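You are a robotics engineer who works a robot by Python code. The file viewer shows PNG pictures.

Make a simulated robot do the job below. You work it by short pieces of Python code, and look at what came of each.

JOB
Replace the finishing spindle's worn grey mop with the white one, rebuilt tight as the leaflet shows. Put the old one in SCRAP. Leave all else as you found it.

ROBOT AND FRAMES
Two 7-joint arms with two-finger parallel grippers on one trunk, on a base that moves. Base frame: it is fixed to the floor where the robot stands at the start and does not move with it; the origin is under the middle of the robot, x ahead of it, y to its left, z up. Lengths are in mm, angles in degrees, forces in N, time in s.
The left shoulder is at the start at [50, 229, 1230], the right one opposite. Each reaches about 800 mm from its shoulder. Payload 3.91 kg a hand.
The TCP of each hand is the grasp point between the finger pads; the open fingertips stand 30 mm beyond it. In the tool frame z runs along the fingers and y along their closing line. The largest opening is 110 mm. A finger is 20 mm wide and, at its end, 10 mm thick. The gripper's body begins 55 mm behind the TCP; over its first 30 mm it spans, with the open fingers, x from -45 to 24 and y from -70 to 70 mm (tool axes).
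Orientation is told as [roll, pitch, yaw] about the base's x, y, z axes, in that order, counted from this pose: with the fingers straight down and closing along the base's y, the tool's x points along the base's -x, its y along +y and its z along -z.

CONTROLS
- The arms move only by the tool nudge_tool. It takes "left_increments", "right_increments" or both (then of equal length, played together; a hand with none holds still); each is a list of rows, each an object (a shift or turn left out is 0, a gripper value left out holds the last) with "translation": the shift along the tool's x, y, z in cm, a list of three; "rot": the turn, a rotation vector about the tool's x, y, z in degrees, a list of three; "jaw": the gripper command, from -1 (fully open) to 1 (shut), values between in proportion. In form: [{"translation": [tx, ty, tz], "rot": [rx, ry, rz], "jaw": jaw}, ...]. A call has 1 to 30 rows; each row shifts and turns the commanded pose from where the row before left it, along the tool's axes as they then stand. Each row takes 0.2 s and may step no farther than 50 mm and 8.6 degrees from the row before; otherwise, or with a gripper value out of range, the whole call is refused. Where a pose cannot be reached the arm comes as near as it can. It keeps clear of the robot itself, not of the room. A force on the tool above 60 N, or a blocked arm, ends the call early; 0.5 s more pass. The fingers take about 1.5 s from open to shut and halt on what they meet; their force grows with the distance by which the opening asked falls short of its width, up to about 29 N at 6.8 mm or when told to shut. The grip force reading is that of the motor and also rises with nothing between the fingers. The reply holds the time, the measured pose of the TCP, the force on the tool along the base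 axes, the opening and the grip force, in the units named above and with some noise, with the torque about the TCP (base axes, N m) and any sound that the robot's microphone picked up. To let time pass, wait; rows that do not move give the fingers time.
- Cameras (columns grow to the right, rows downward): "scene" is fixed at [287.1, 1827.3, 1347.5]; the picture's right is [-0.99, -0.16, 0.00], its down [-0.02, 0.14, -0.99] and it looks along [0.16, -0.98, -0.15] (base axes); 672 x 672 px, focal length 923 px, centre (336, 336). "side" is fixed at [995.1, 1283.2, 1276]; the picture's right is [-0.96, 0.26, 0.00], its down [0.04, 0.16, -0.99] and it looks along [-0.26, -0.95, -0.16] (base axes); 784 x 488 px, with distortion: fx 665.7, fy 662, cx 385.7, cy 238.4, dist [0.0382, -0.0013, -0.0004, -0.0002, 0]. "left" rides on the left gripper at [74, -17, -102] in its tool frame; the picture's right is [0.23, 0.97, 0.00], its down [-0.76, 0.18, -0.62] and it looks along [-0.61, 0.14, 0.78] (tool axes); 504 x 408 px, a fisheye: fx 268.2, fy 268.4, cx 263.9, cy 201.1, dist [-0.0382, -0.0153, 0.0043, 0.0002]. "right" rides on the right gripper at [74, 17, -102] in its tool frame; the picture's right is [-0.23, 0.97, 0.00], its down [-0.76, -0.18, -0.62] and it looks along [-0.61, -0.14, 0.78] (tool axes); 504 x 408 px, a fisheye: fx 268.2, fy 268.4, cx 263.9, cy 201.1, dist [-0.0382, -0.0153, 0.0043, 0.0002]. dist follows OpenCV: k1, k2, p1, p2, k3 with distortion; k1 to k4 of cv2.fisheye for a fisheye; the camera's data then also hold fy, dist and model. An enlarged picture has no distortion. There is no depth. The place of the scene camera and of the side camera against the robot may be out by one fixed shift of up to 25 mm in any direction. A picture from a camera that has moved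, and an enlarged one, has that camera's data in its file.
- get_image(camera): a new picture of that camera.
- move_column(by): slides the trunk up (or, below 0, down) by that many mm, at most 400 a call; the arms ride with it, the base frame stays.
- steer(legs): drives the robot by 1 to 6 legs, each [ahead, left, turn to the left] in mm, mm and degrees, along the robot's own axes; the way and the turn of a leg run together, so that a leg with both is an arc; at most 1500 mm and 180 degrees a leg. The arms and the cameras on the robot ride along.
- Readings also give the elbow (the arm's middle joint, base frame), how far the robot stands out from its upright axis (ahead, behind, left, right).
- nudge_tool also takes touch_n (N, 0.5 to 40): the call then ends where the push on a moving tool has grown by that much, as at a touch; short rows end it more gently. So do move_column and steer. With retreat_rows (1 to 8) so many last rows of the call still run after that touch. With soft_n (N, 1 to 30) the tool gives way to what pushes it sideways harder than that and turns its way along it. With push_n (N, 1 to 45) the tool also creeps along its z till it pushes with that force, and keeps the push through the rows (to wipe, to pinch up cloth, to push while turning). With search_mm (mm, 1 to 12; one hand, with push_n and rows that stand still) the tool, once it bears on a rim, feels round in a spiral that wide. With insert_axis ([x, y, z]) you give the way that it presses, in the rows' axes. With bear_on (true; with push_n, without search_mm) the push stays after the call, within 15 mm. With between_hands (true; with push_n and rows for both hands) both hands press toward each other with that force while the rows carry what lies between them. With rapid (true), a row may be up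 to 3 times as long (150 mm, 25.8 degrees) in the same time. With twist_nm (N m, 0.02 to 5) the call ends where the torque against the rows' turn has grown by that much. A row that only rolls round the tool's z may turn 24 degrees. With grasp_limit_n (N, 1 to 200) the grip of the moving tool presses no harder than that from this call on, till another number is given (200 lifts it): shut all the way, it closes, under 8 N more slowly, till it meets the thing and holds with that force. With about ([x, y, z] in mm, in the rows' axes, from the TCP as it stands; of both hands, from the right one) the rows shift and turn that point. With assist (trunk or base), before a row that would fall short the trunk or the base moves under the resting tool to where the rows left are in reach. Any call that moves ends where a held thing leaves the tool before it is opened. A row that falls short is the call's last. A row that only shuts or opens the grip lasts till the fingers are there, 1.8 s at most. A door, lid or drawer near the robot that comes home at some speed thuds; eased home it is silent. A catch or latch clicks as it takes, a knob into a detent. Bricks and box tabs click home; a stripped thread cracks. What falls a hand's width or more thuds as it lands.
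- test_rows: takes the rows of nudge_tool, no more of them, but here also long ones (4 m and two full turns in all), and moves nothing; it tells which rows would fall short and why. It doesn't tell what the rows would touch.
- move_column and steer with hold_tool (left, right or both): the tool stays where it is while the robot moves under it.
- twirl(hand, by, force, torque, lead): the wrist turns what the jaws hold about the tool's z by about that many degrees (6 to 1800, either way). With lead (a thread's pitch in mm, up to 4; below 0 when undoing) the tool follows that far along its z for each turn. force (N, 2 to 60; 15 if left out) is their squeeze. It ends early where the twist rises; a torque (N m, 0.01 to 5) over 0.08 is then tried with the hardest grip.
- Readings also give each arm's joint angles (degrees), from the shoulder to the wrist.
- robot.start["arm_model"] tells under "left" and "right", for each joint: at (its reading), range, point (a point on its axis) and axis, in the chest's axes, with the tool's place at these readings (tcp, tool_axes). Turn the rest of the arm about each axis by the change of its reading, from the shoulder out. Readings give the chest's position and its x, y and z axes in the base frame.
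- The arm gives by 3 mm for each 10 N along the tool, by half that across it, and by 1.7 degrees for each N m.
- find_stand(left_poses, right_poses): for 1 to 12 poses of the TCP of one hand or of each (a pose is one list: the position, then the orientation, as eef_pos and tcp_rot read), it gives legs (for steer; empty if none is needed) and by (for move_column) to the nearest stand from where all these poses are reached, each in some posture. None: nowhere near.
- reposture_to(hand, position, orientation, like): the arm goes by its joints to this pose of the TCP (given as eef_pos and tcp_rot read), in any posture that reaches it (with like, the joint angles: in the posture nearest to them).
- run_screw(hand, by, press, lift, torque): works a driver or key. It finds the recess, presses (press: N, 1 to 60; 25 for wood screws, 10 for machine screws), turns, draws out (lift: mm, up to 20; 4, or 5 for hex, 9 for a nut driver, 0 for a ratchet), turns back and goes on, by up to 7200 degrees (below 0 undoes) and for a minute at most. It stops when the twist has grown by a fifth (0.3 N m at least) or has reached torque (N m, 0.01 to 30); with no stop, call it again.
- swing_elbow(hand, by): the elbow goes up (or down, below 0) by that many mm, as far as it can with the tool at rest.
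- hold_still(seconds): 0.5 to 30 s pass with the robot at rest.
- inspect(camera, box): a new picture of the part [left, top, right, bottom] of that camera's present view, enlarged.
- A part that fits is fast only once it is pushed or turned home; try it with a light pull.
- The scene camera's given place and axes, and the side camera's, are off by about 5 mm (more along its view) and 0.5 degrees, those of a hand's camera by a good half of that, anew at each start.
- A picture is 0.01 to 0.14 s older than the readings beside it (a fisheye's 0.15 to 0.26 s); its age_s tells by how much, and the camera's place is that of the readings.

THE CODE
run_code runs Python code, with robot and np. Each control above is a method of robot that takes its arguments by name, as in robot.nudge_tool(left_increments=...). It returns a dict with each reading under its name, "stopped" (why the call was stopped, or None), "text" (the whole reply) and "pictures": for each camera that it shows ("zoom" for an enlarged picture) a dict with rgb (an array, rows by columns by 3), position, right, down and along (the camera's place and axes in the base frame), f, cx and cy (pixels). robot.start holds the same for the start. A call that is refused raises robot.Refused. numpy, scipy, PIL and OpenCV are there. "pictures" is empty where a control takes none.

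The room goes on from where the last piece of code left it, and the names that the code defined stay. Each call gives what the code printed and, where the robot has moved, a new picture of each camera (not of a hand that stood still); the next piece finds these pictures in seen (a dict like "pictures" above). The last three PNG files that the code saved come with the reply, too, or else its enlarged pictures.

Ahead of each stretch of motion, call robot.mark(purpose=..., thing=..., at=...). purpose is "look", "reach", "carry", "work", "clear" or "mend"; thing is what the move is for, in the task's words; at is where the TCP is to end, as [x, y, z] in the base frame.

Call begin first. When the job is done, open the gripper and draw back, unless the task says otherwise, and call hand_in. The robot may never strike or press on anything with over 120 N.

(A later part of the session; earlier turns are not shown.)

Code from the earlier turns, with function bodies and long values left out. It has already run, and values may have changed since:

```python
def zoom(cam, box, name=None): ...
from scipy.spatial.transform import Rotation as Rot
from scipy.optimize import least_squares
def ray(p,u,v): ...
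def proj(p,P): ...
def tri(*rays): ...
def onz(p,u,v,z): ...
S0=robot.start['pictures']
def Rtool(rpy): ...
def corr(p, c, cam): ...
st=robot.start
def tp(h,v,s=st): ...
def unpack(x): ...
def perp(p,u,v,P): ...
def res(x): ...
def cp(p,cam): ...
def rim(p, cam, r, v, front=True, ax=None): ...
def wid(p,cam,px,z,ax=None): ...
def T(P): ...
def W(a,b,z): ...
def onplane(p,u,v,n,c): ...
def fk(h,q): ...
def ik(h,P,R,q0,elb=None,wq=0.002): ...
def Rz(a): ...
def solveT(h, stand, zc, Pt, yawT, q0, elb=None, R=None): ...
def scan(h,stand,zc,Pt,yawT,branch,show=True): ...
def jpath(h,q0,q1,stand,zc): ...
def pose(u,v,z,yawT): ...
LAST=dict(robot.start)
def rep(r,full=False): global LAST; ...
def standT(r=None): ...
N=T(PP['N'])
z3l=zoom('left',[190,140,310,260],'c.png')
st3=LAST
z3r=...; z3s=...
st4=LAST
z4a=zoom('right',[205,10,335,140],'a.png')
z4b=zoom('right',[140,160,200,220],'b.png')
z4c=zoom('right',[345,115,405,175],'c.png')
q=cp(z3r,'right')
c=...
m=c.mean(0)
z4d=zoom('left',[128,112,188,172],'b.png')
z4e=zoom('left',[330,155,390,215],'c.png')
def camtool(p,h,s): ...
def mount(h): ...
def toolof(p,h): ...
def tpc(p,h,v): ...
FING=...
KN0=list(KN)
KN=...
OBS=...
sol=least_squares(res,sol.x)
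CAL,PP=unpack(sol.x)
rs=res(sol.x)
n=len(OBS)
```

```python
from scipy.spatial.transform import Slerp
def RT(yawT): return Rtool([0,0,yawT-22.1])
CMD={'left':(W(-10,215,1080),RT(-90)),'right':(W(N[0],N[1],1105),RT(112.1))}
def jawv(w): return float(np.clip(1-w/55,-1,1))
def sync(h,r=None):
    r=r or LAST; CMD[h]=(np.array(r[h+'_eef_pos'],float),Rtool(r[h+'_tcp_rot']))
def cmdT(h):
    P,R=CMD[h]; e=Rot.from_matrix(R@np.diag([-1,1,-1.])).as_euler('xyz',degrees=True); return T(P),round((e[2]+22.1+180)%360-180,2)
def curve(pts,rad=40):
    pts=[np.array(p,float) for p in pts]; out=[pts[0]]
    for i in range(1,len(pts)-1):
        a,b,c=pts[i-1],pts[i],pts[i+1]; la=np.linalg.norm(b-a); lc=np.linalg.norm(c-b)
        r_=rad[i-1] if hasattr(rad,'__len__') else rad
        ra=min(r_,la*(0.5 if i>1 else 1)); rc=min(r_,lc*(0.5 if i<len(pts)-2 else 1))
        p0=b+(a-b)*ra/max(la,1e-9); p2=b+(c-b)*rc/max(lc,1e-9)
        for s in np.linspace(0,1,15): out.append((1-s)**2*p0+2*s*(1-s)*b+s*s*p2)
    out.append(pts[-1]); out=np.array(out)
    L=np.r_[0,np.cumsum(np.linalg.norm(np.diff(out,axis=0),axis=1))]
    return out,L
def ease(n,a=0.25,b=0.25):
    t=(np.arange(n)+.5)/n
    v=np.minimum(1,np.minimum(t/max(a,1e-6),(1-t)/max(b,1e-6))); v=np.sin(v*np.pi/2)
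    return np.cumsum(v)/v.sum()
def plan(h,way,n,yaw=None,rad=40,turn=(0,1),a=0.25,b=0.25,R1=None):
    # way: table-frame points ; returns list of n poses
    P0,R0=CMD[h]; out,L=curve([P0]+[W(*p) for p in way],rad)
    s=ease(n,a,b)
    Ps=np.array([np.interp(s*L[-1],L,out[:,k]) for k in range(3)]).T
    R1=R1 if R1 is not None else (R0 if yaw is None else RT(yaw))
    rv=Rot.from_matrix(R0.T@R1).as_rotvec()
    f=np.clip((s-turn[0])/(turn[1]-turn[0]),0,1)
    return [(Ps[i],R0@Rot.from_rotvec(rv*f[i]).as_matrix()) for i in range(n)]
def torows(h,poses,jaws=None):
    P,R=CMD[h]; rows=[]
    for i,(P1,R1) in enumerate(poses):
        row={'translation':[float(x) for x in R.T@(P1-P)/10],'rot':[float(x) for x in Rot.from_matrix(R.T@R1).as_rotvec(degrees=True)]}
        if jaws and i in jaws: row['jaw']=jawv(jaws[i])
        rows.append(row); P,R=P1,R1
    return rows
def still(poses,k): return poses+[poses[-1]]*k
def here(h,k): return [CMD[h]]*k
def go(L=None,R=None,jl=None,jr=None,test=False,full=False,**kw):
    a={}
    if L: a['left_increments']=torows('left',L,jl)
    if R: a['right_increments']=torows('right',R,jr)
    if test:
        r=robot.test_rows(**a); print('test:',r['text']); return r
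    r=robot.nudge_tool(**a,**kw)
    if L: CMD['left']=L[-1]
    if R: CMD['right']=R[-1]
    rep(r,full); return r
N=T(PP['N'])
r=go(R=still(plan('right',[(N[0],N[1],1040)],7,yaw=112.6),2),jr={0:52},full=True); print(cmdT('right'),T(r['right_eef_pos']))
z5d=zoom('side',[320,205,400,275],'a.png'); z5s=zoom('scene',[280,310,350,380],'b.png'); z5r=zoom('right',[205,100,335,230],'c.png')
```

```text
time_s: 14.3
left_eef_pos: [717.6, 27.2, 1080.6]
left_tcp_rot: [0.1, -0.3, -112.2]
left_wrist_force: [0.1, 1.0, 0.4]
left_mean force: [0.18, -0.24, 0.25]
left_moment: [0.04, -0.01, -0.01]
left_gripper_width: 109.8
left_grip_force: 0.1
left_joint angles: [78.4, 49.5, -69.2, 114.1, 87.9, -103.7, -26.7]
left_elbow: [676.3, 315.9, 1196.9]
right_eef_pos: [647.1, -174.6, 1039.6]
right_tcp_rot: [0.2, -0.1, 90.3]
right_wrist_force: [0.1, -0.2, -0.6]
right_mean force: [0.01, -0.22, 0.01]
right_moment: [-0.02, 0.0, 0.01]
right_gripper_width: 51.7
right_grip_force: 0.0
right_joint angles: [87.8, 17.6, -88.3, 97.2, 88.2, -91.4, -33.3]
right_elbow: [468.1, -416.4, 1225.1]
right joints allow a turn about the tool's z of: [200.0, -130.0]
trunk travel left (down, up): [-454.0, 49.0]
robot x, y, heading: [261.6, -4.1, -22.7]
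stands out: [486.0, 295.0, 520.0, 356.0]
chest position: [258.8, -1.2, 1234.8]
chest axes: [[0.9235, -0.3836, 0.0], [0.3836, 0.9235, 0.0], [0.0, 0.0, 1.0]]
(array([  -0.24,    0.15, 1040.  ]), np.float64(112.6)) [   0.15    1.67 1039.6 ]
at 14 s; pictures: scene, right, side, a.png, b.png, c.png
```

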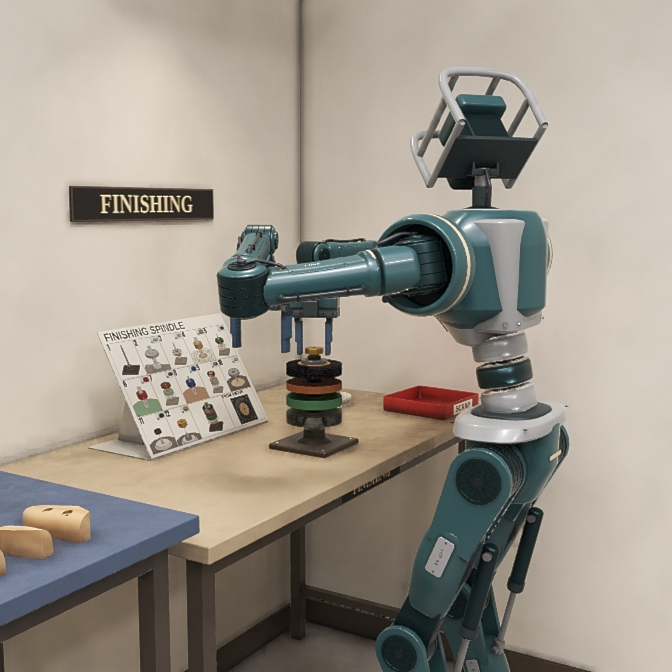

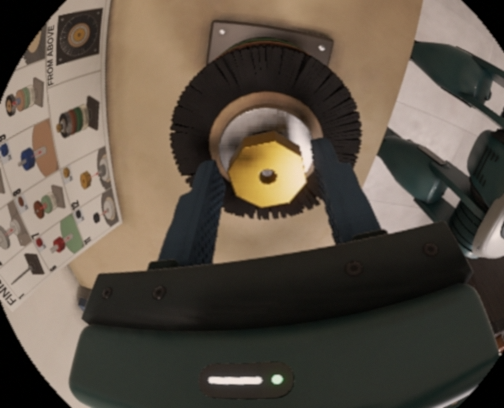

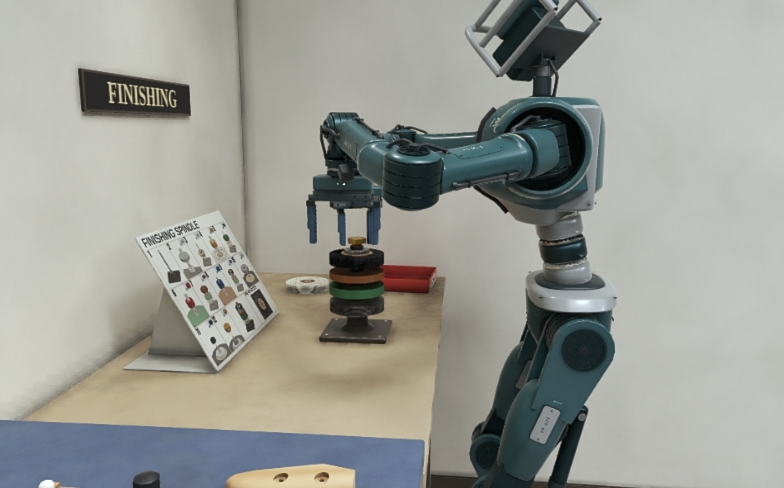

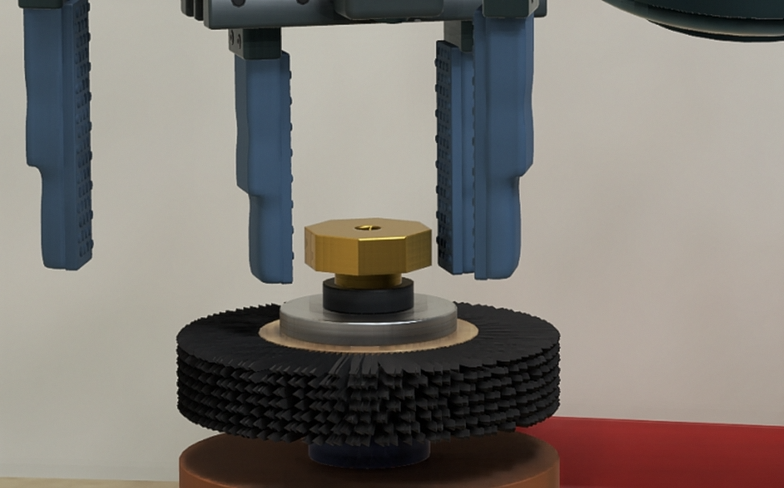

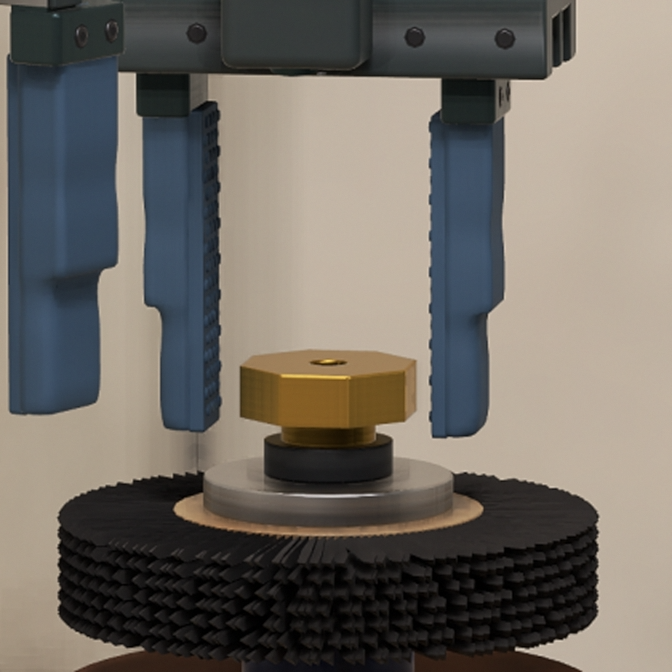

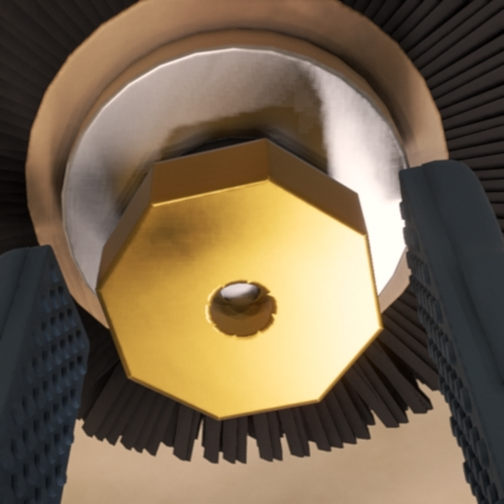

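```python
st5=LAST
q=cp(z5r,'right'); cw=np.array([onz(q,*uv,1024.8) for uv in [(153,204),(269,179),(366,232),(383,327),(320,401),(220,419),(128,378),(97,288)]]); m=cw.mean(0); print(T(m))
o,R=toolof(z5r,'right'); print('tool from cam',T(o),'nut in tool',R.T@(m-o))
print([ (round(np.linalg.norm(d),1), round(np.degrees(np.arctan2(d[1],d[0]))%45,1)) for d in (cw-m)@R])
# fixed cameras: finger pads' midpoint against the nut
for nm,p,cam in(('scene',z5s,'scene'),('side',z5d,'side')):
    qq=cp(p,cam)
    print(nm,'N',proj(qq,PP['N']),[proj(qq,tp('right',[x,y,30],st5))[0].round(1) for x in(-10,10) for y in(-26.6,26.6)])
```

```text
[  -0.89    1.68 1024.8 ]
tool from cam [   0.29    2.18 1041.75] nut in tool [ 0.02  1.2  16.96]
[(np.float64(20.8), np.float64(22.2)), (np.float64(20.8), np.float64(22.2)), (np.float64(21.1), np.float64(21.2)), (np.float64(21.1), np.float64(21.6)), (np.float64(21.2), np.float64(22.0)), (np.float64(21.0), np.float64(21.8)), (np.float64(21.4), np.float64(22.1)), (np.float64(21.1), np.float64(22.9))]
scene N [[327.23 360.03]] [array([201.7, 430.7]), array([428.7, 436.4]), array([218.1, 417. ]), array([443. , 422.6])]
side N [[366.26 227.08]] [array([292.1, 284. ]), array([451.6, 275.3]), array([278.9, 273.6]), array([436.5, 265.1])]
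at 14 s; pictures: none, as the robot has not moved
```

```python
robot.mark(purpose='work',thing='brass nut: undo it',at=list(W(-1,1,1039)))
P,R=CMD['right']; P1=P+R@np.array([0.3,1.0,1.0])
r=go(R=[(P1,R)]*5,jr={0:0}); print(r['right_mean force'])
r=robot.twirl(hand='right',by=-360,force=25,torque=2.0,lead=-1.5); rep(r,True)
z6s=zoom('scene',[280,310,350,380],'b.png'); z6d=zoom('side',[320,205,400,275],'a.png')
```

```text
t 15.4 stopped: None
  l T [ -10.54  215.13 1080.6 ] rot [ 0.1 -0.3] yawT -90.1 F [ 0.8  0.7 -0.2] M [-0.01  0.02  0.03] w 109.8 g 0.0 q [  78   50  -69  114   88 -104  -27] elb [-157.  467. 1197.]
  r T [  -0.38    0.05 1040.5 ] rot [ 0.2 -0.1] yawT 112.4 F [1.  0.3 2.8] M [0.01 0.04 0.  ] w 38.8 g 28.0 q [ 88  18 -88  97  88 -91 -33] elb [ -77. -288. 1222.]
    left_mean force : [-0.02, 0.04, -0.07]
    right_mean force : [0.33, -0.19, 2.36]
    right joints allow a turn about the tool's z of : [200.0, -130.0]
[0.33, -0.19, 2.36]
time_s: 48.3
left_eef_pos: [717.6, 27.2, 1080.6]
left_tcp_rot: [0.1, -0.3, -112.2]
left_wrist_force: [-0.6, 0.2, 0.2]
left_mean force: [0.05, -0.12, -0.01]
left_moment: [0.0, 0.03, 0.02]
left_gripper_width: 109.8
left_grip_force: 0.1
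left_joint angles: [78.3, 49.5, -69.2, 114.1, 87.8, -103.7, -26.7]
left_elbow: [673.8, 314.5, 1197.0]
right_eef_pos: [646.3, -175.6, 1041.2]
right_tcp_rot: [0.2, -0.7, 90.5]
right_wrist_force: [0.1, 0.4, -0.4]
right_mean force: [-0.34, -0.16, -0.07]
right_moment: [-0.03, -0.03, 0.01]
right_gripper_width: 58.5
right_grip_force: 0.1
right_joint angles: [77.1, 16.7, -75.6, 97.6, 79.4, -101.4, -34.8]
right_elbow: [462.6, -411.6, 1172.1]
trunk travel left (down, up): [-455.0, 48.0]
robot x, y, heading: [261.6, -4.1, -22.7]
stands out: [486.0, 295.0, 520.0, 359.0]
chest position: [259.2, -0.9, 1235.5]
chest axes: [[0.9235, -0.3836, 0.0], [0.3836, 0.9235, 0.0], [0.0, 0.0, 1.0]]
fingers rolled: -360.0
strokes: 4
at 48 s; pictures: scene, right, side, b.png, a.png
```

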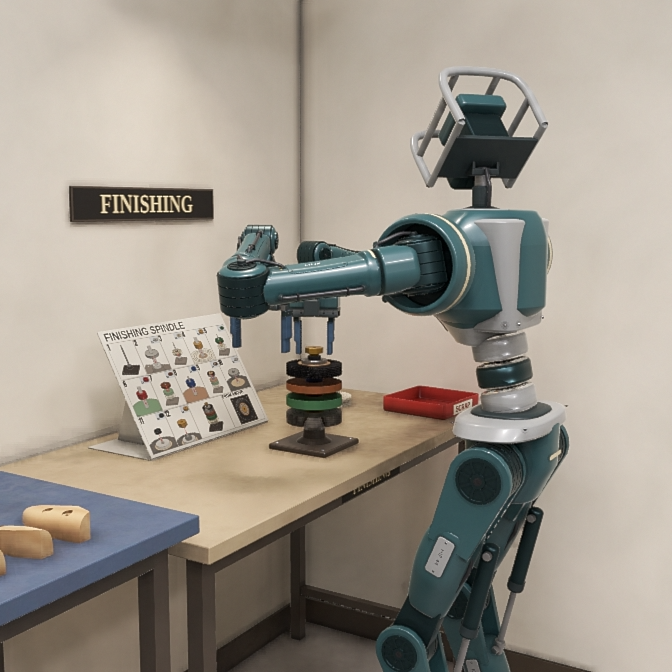

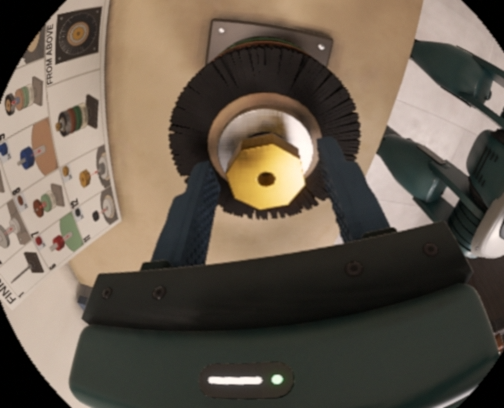

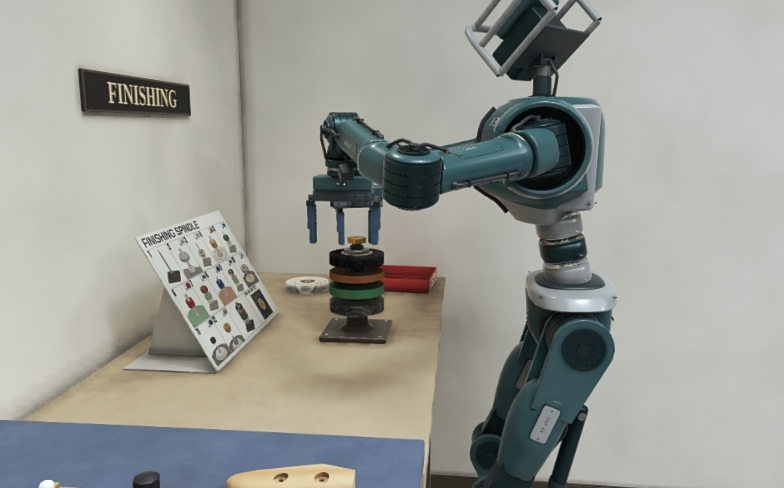

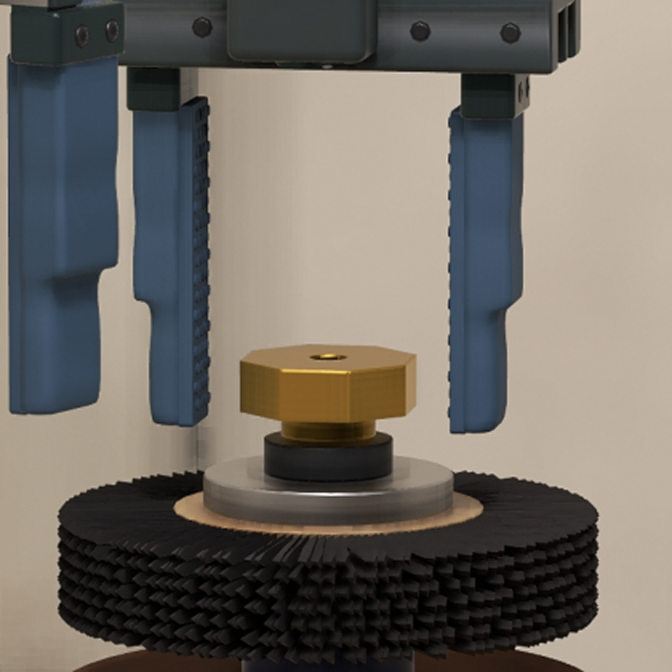

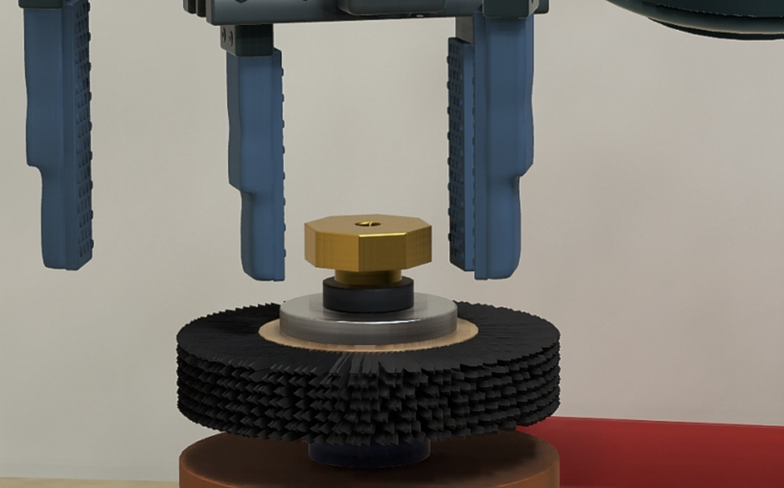

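```python
r=robot.twirl(hand='right',by=-1800,force=15,torque=0.5,lead=-1.25); rep(r)
z7s=zoom('scene',[280,310,350,380],'b.png'); z7d=zoom('side',[320,205,400,275],'a.png')
```

```text
t 109.6 stopped: None
  l T [ -10.45  215.17 1080.6 ] rot [ 0.1 -0.3] yawT -90.1 F [0.2 0.1 0.5] M [-0.03 -0.01  0.  ] w 109.8 g 0.1 q [  78   50  -69  114   88 -104  -27] elb [-159.  465. 1197.]
  r T [  -0.86   -0.36 1043.3 ] rot [0.1 0. ] yawT -137.2 F [ 0.4 -0.4 -0.1] M [-0.02  0.    0.01] w 58.5 g 0.1 q [  78   16  -76   98   79 -102 -145] elb [ -81. -285. 1178.]
    left_mean force : [0.03, -0.02, -0.33]
    right_mean force : [0.18, 0.06, -0.08]
    fingers rolled : -830.0
    strokes : 6
at 110 s; pictures: scene, right, side, b.png, a.png
```

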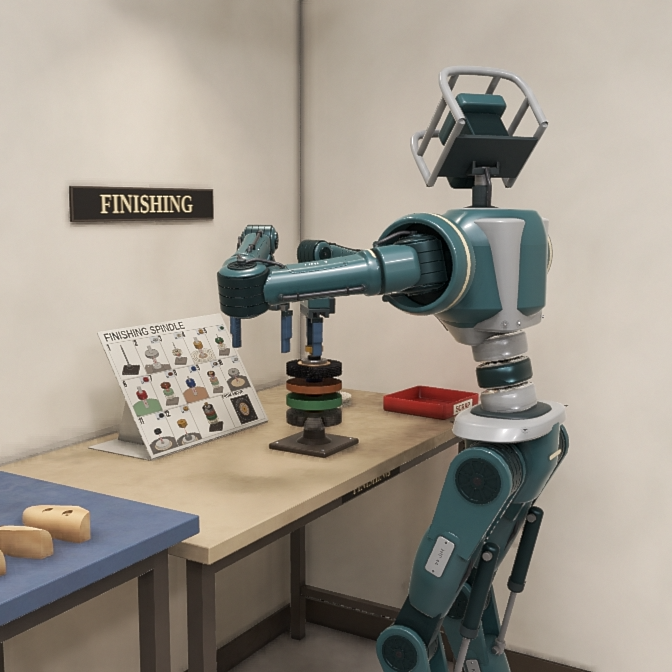

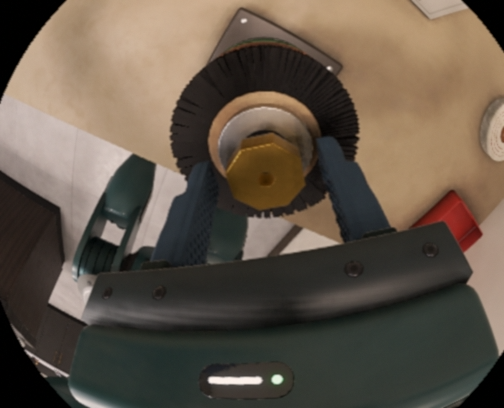

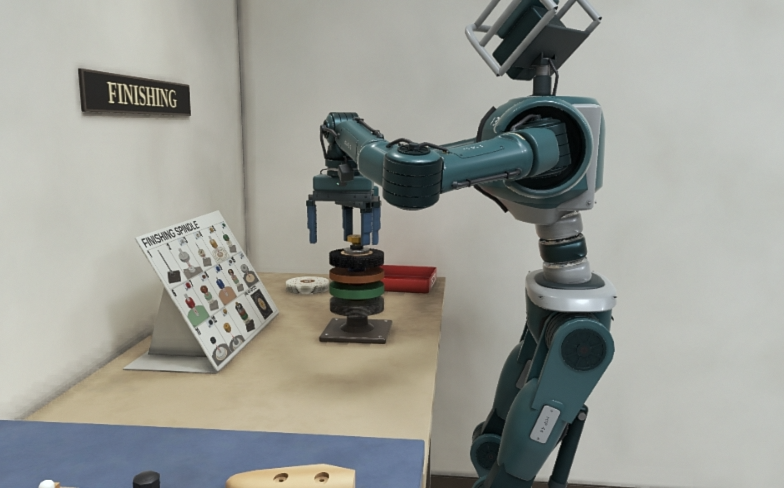

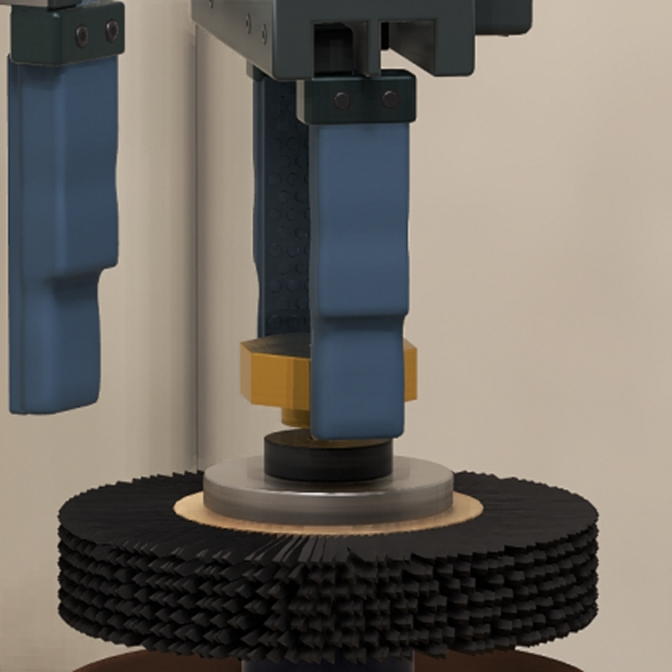

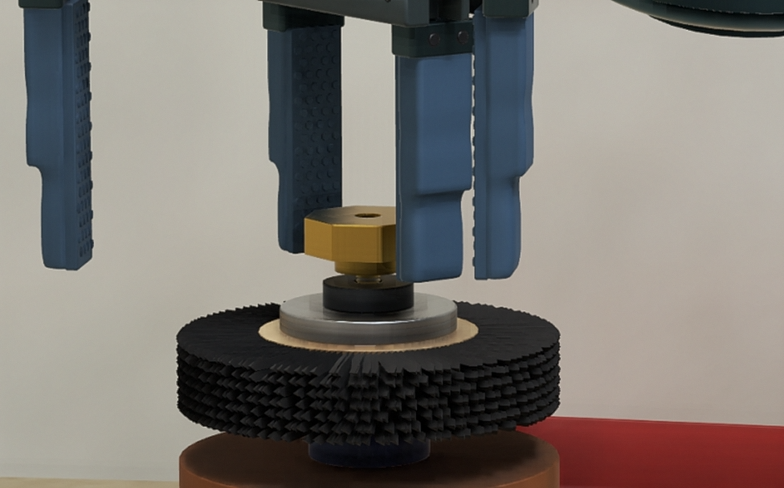

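```python
print(r['text'][-300:])
r=robot.twirl(hand='right',by=-1800,force=15,lead=-1.25); rep(r); print(r['text'][-300:])
z7s=zoom('scene',[280,310,350,380],'b.png'); z7d=zoom('side',[320,205,400,275],'a.png')
```

```text
[464.1, -410.0, 1177.7]
trunk travel left (down, up): [-457.0, 46.0]
robot x, y, heading: [261.6, -4.1, -22.7]
stands out: [515.0, 295.0, 520.0, 357.0]
chest position: [259.3, -1.1, 1236.5]
chest axes: [[0.9235, -0.3836, 0.0], [0.3836, 0.9235, 0.0], [0.0, 0.0, 1.0]]
fingers rolled: -830.0
strokes: 6
t 152.3 stopped: it has come off its thread and is still held
  l T [ -10.32  215.11 1080.5 ] rot [ 0.1 -0.3] yawT -90.1 F [-0.1 -0.1 -0.8] M [-0.02  0.   -0.03] w 109.8 g 0.0 q [  78   50  -69  114   88 -104  -27] elb [-159.  465. 1197.]
  r T [   0.57    0.11 1049.4 ] rot [-0.1  0. ] yawT -136.8 F [ 0.5 -0.1 -0.6] M [ 0.   -0.01 -0.01] w 38.6 g 13.6 q [  80   17  -78   98   82 -100 -145] elb [ -78. -287. 1187.]
    fingers rolled : -540.0
    strokes : 4
, 46.0]
robot x, y, heading: [261.6, -4.1, -22.7]
stands out: [515.0, 295.0, 520.0, 358.0]
chest position: [259.4, -1.1, 1236.6]
chest axes: [[0.9235, -0.3836, -0.0001], [0.3836, 0.9235, 0.0], [0.0001, 0.0, 1.0]]
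fingers rolled: -540.0
strokes: 4
stopped: it has come off its thread and is still held
at 152 s; pictures: scene, right, side, b.png, a.png
```

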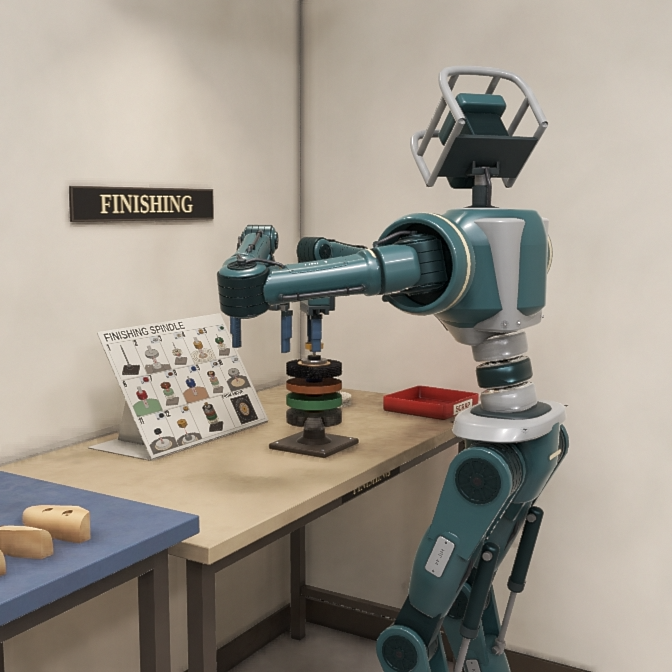

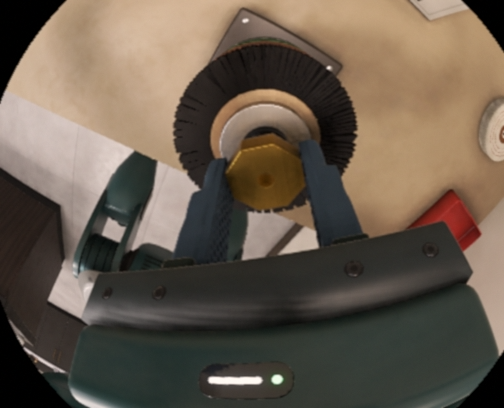

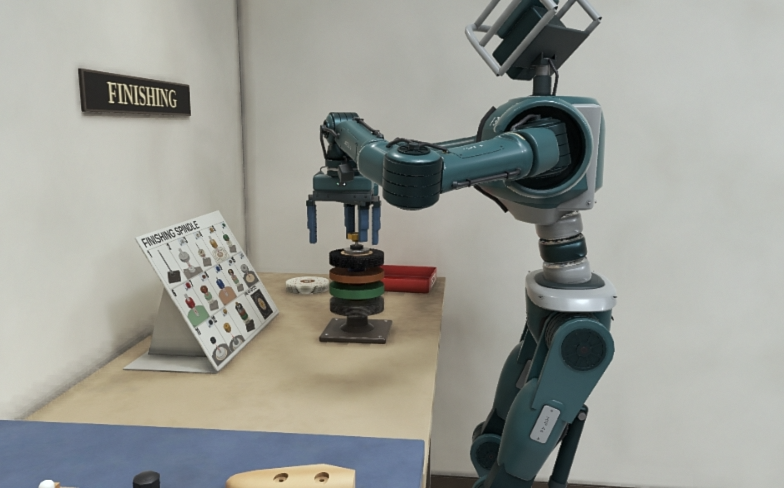

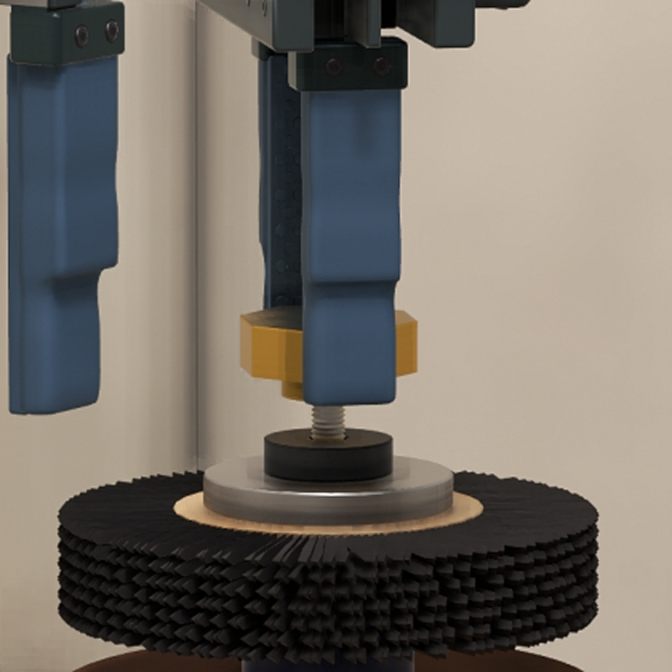

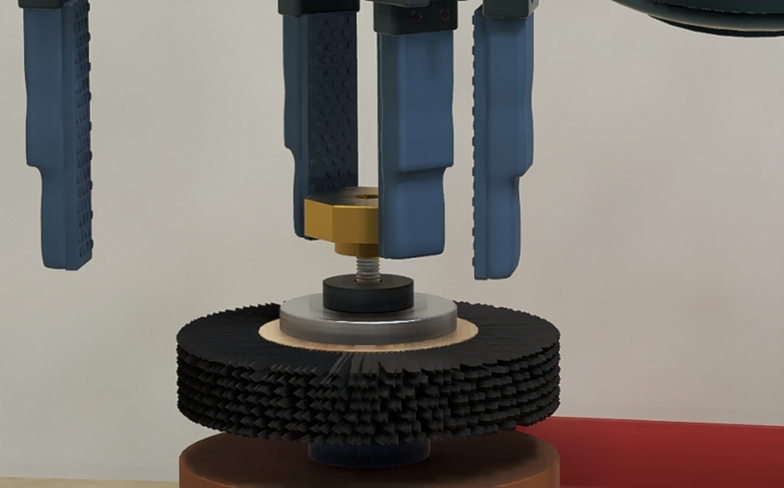

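```python
st8=LAST
sync('right'); sync('left')
NUTP=(30,-150)
p=T(CMD['right'][0])
Rr=plan('right',[(p[0],p[1],1080),(NUTP[0],NUTP[1],1080),(NUTP[0],NUTP[1],842)],24,yaw=90,rad=[14,70],turn=(0.03,0.95),a=0.2,b=0.25)
Ll=here('left',7)+plan('left',[(0,0,1080),(0,0,1037)],17,yaw=-90,rad=35)
go(L=still(Ll,2),R=still(Rr,2),jl={8:44},test=True)
for i in range(0,24,2): print(T(Ll[i][0]),T(Rr[i][0]))
```

```text
test: every row is in reach
[ -10.32  215.11 1080.5 ] [   0.57    0.11 1052.56]
[ -10.32  215.11 1080.5 ] [   1.05   -2.37 1075.36]
[ -10.32  215.11 1080.5 ] [   7.9   -37.29 1080.  ]
[ -10.32  215.11 1080.5 ] [  15.36  -75.35 1080.  ]
[  -9.72  202.64 1080.47] [  22.72 -112.87 1074.99]
[  -8.24  171.72 1080.4 ] [  28.32 -141.41 1050.71]
[  -6.55  136.59 1080.32] [  29.98 -149.88 1013.27]
[  -4.87  101.45 1080.24] [  30.   -150.    974.48]
[  -3.18   66.31 1080.15] [  30.   -150.    935.69]
[  -1.5    31.18 1079.93] [  30.   -150.    897.07]
[  -0.16    3.3  1063.09] [  30.   -150.    863.76]
[   0.      0.   1040.23] [  30.   -150.    844.53]
at 152 s; pictures: scene, side
```

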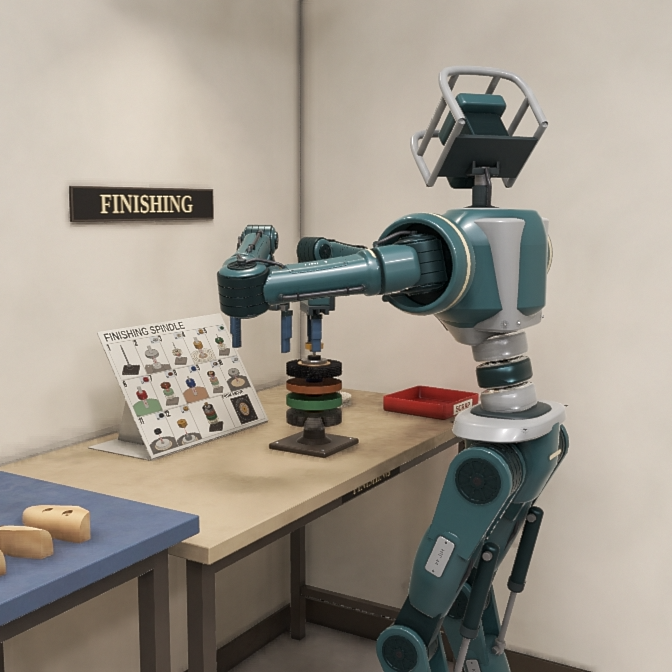

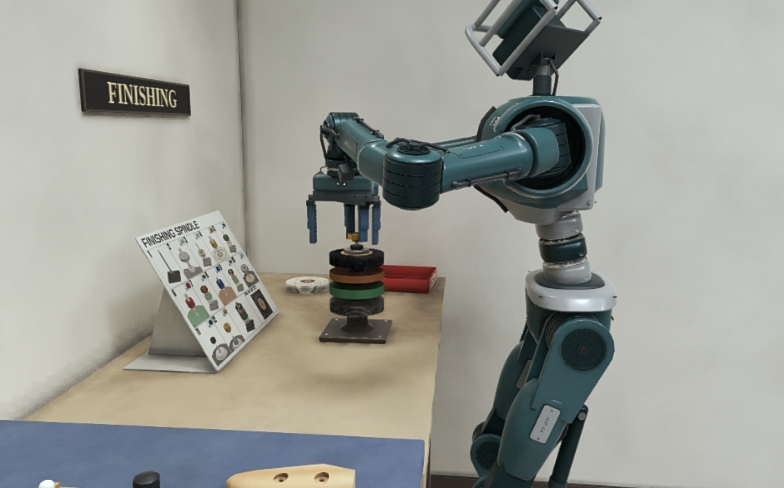

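```python
Rr=plan('right',[(p[0],p[1],1080),(NUTP[0],NUTP[1],1080),(NUTP[0],NUTP[1],842)],24,yaw=90,rad=[14,70],turn=(0.03,0.87),a=0.2,b=0.25)
robot.mark(purpose='carry',thing='brass nut to the table',at=list(W(*NUTP,833)))
r=go(L=Ll,R=Rr,jl={8:44})
def down(h,d,step=2.0):
    P,R=CMD[h]; n=int(np.ceil(d/step)); return [(P-np.array([0,0,d*(i+1)/n]),R) for i in range(n)]
r=go(R=down('right',14,2),touch_n=3); sync('right')
z9s=zoom('scene',[280,320,350,390],'b.png'); z9l=zoom('left',[200,100,320,220],'a.png'); z9r=zoom('right',[205,100,335,230],'c.png')
```

```text
t 157.4 stopped: None
  l T [   0.66   -0.39 1035.2 ] rot [-0.1  0. ] yawT -90.1 F [-0.2 -0.1  0.1] M [-0.04 -0.04  0.02] w 43.8 g 0.1 q [ 80  12 -81  94  81 -98 -10] elb [ -66.  288. 1193.]
  r T [  28.57 -150.19  842.5 ] rot [0.  0.3] yawT 90.0 F [ 0.1  0.8 -2. ] M [ 0.08 -0.   -0.02] w 38.5 g 28.4 q [ 60  36 -85  90  65 -78 -34] elb [-148. -381. 1105.]
    left joints allow a turn about the tool's z of : [160.0, -180.0]
    right joints allow a turn about the tool's z of : [250.0, -140.0]
t 159.4 stopped: stopped in row 7 (right hand): the force on the tool changed by as much as was asked; the commanded pose now lies on the row's line, as far along as the tool got
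  l T [   0.48   -0.46 1035.5 ] rot [-0.1  0. ] yawT -90.1 F [ 0.2 -0.   0.1] M [ 0.03  0.   -0.05] w 43.8 g 0.0 q [ 80  12 -81  94  81 -98 -10] elb [ -66.  288. 1193.]
  r T [  28.03 -148.58  832.  ] rot [0.  0.3] yawT 90.0 F [ 1.2 -0.2 -0.8] M [ 0.02 -0.02  0.01] w 38.5 g 28.4 q [ 59  35 -85  89  64 -77 -34] elb [-148. -379. 1102.]
    right joints allow a turn about the tool's z of : [250.0, -140.0]
at 159 s; pictures: scene, right, left, side, b.png, a.png, c.png
```

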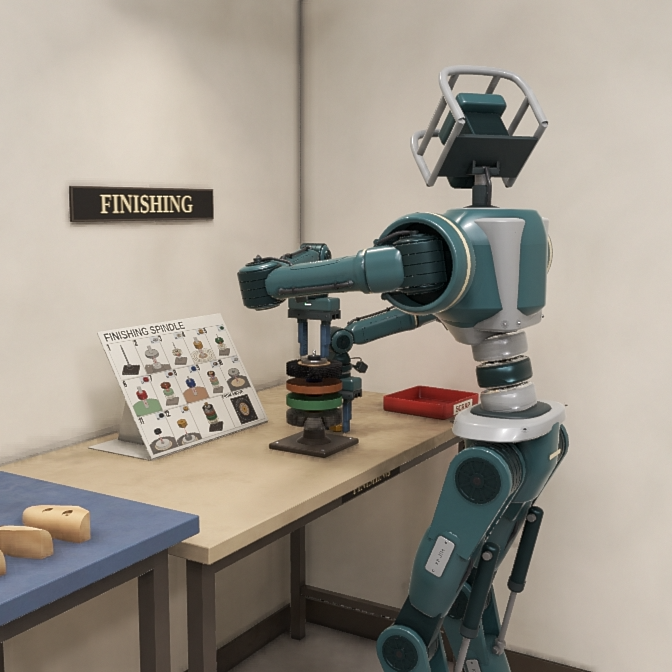

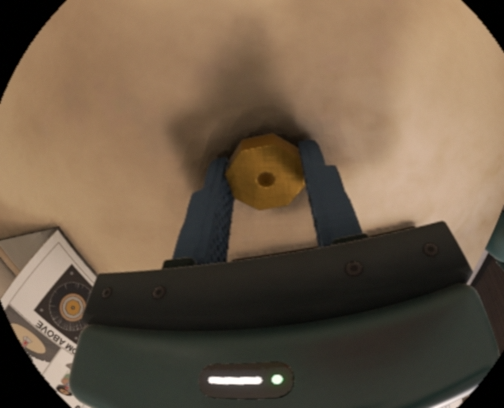

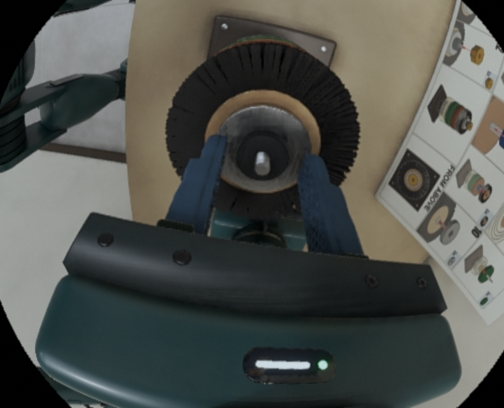

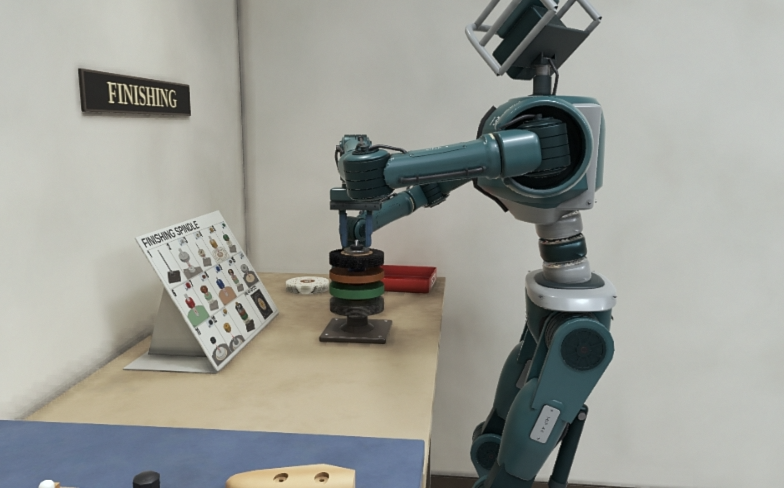

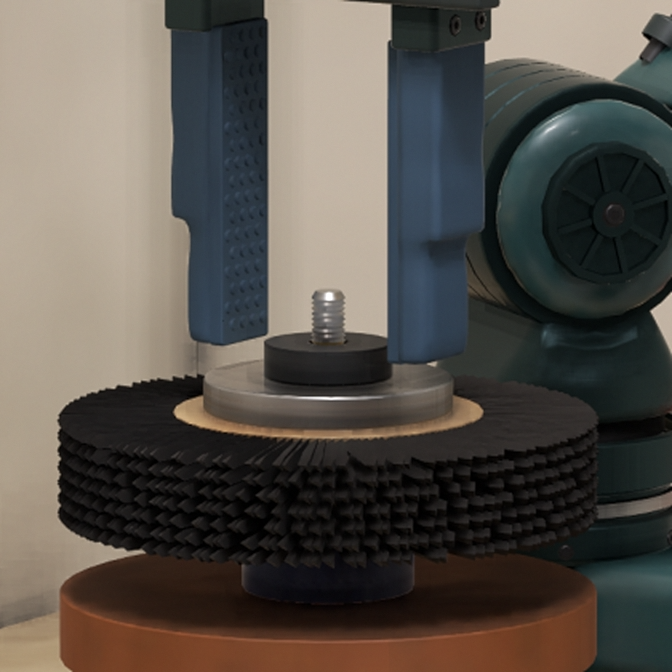

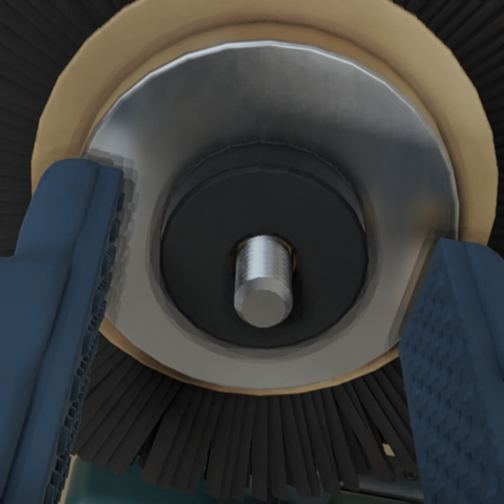

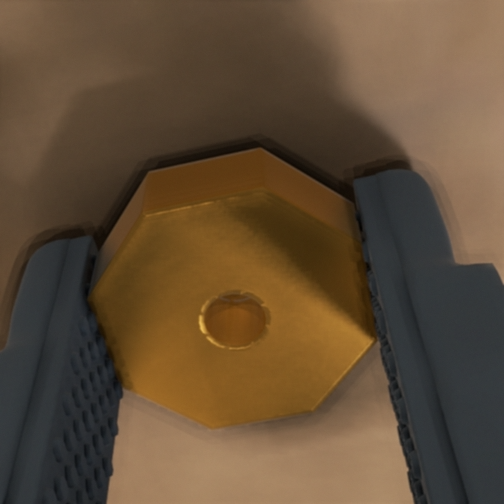

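```python
st9=LAST; NUT_SET=CMD['right']
q=cp(z9l,'left'); o,R=toolof(z9l,'left')
cw=np.array([onz(q,*uv,1006.6) for uv in [(161,258),(367,258),(264,168),(264,348)]]); print(T(cw.mean(0)),R.T@(cw.mean(0)-o),T(o), np.linalg.norm(cw[0]-cw[1]),np.linalg.norm(cw[2]-cw[3]))
s=onz(q,263,307,1019); print('stud tip',T(s),R.T@(s-o))
sync('left')
robot.mark(purpose='reach',thing='black washer',at=list(W(0.3,-0.3,1031.5)))
pl=T(CMD['left'][0])
Ll=still(plan('left',[(pl[0]-0.3,pl[1],pl[2]-3.7)],2),4)
r=go(L=Ll,R=here('right',6),jl={1:0},jr={0:56})
z10s=zoom('scene',[280,320,350,390],'b.png'); z10l=zoom('left',[200,100,320,220],'a.png'); z10r=zoom('right',[205,100,335,230],'c.png')
```

```text
[  -0.41    1.17 1006.6 ] [ 1.41 -1.12 28.21] [   0.73   -0.31 1034.81] 29.397849393015314 29.246945910336333
stud tip [  -0.48    1.19 1019.  ] [ 1.46 -1.19 15.81]
t 160.7 stopped: None
  l T [  -0.36   -0.8  1032.8 ] rot [0. 0.] yawT -90.1 F [1.  0.2 1.8] M [-0.01 -0.05 -0.01] w 29.0 g 28.7 q [ 80  12 -81  94  81 -97 -10] elb [ -69.  290. 1187.]
  r T [  28.05 -148.89  831.9 ] rot [ 0.1 -0.2] yawT 90.0 F [1.2 0.3 0.2] M [0.01 0.03 0.01] w 56.7 g 0.2 q [ 58  35 -85  89  64 -76 -35] elb [-151. -380. 1101.]
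    left_mean force : [0.18, -0.69, 2.27]
    right_mean force : [-0.1, -0.02, -0.05]
    left joints allow a turn about the tool's z of : [160.0, -180.0]
    right joints allow a turn about the tool's z of : [250.0, -140.0]
at 161 s; pictures: scene, right, left, side, b.png, a.png, c.png
```

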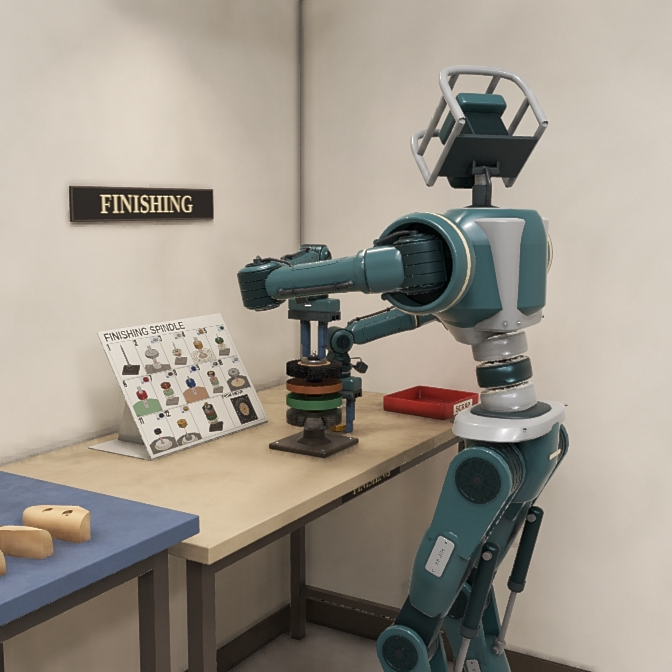

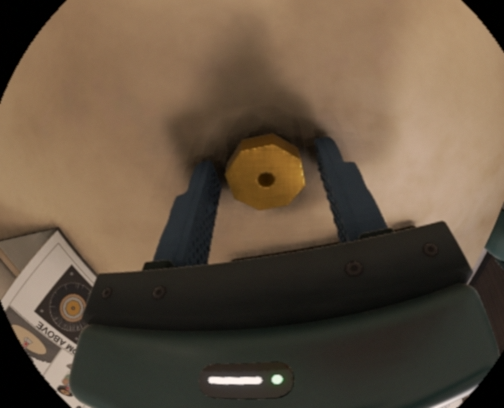

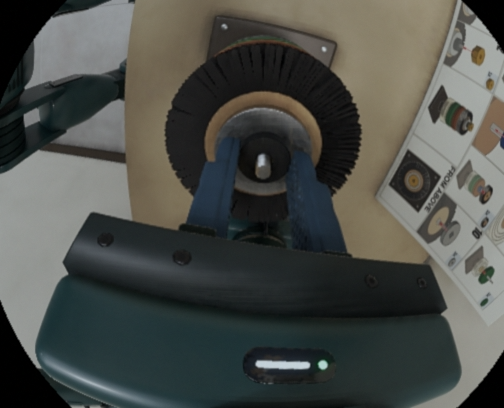

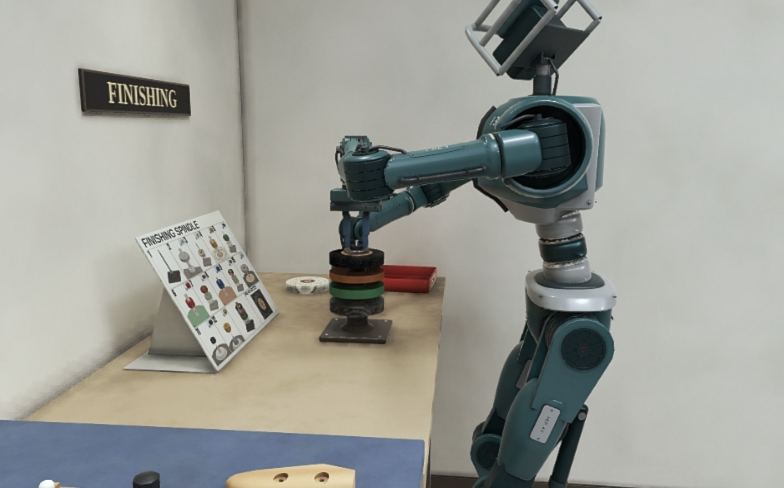

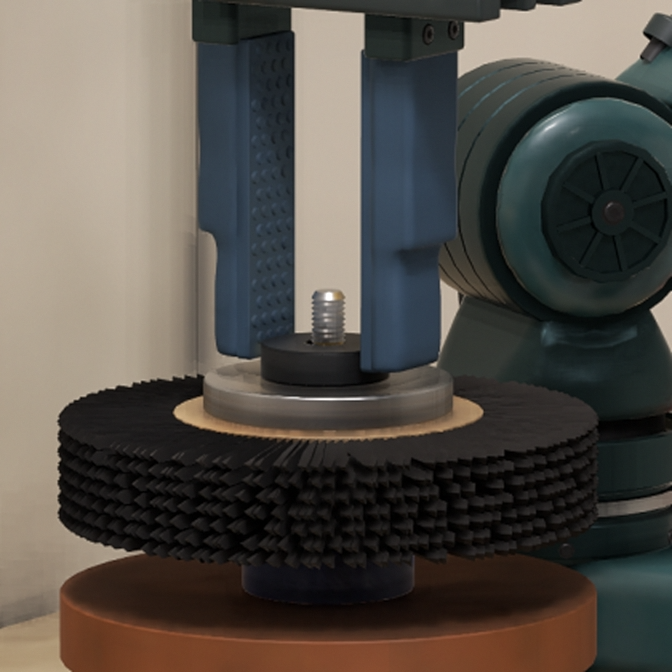

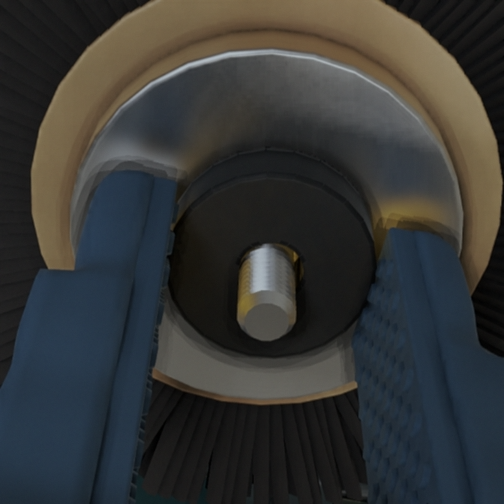

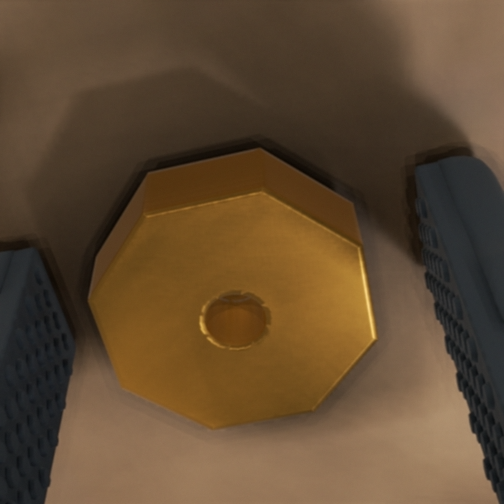

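```python
st10=LAST; WASH_GRIP=T(LAST['left_eef_pos'])
WASHP=(-60,310)
pl=cmdT('left')[0]; pr=cmdT('right')[0]; print(pl,pr)
Ll=plan('left',[(pl[0],pl[1],1075),(-35,190,1060),(*WASHP,930),(*WASHP,840)],22,rad=[16,80,50],a=0.3,b=0.25)
Rr=plan('right',[(pr[0],pr[1],930),(0,-100,1000),(0,-80,1000)],22,rad=[50,20],a=0.3,b=0.3)
robot.mark(purpose='carry',thing='black washer to the table',at=list(W(*WASHP,832)))
r=go(L=Ll,R=Rr,test=True)
if 'every row' in r['text']:
    r=go(L=Ll,R=Rr)
    r=go(L=down('left',12,2),touch_n=2.5); sync('left')
```

```text
[   0.18   -0.46 1031.8 ] [  28.03 -148.58  832.  ]
test: every row is in reach
t 165.6 stopped: None
  l T [-60.28 309.99 841.  ] rot [-0.1  0. ] yawT -90.1 F [ 0.4 -0.4 -0.5] M [0.   0.02 0.02] w 29.0 g 29.4 q [ 55  64 -87 111  64 -69 -38] elb [-244.  515. 1151.]
  r T [  1.09 -82.78 999.3 ] rot [ 0.1 -0.2] yawT 90.0 F [ 1.1 -0.1 -0.4] M [-0.01 -0.    0.01] w 56.7 g 0.0 q [ 73  31 -78 105  77 -96 -19] elb [-114. -359. 1161.]
    left joints allow a turn about the tool's z of : [140.0, -220.0]
    right joints allow a turn about the tool's z of : [190.0, -150.0]
t 167.2 stopped: stopped in row 6 (left hand): the force on the tool changed by as much as was asked; the commanded pose now lies on the row's line, as far along as the tool got
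  l T [-59.52 309.97 833.7 ] rot [-0.1  0. ] yawT -90.1 F [ 0.4 -0.3 -0.8] M [0.01 0.01 0.  ] w 29.0 g 29.5 q [ 54  64 -88 110  64 -68 -39] elb [-244.  514. 1143.]
  r T [  0.95 -82.95 999.3 ] rot [ 0.1 -0.2] yawT 90.0 F [-1.1  0.3 -0.3] M [-0.01 -0.02  0.  ] w 56.7 g 0.1 q [ 73  31 -78 105  77 -96 -19] elb [-114. -359. 1161.]
    left joints allow a turn about the tool's z of : [140.0, -220.0]
at 167 s; pictures: scene, right, left, side
```

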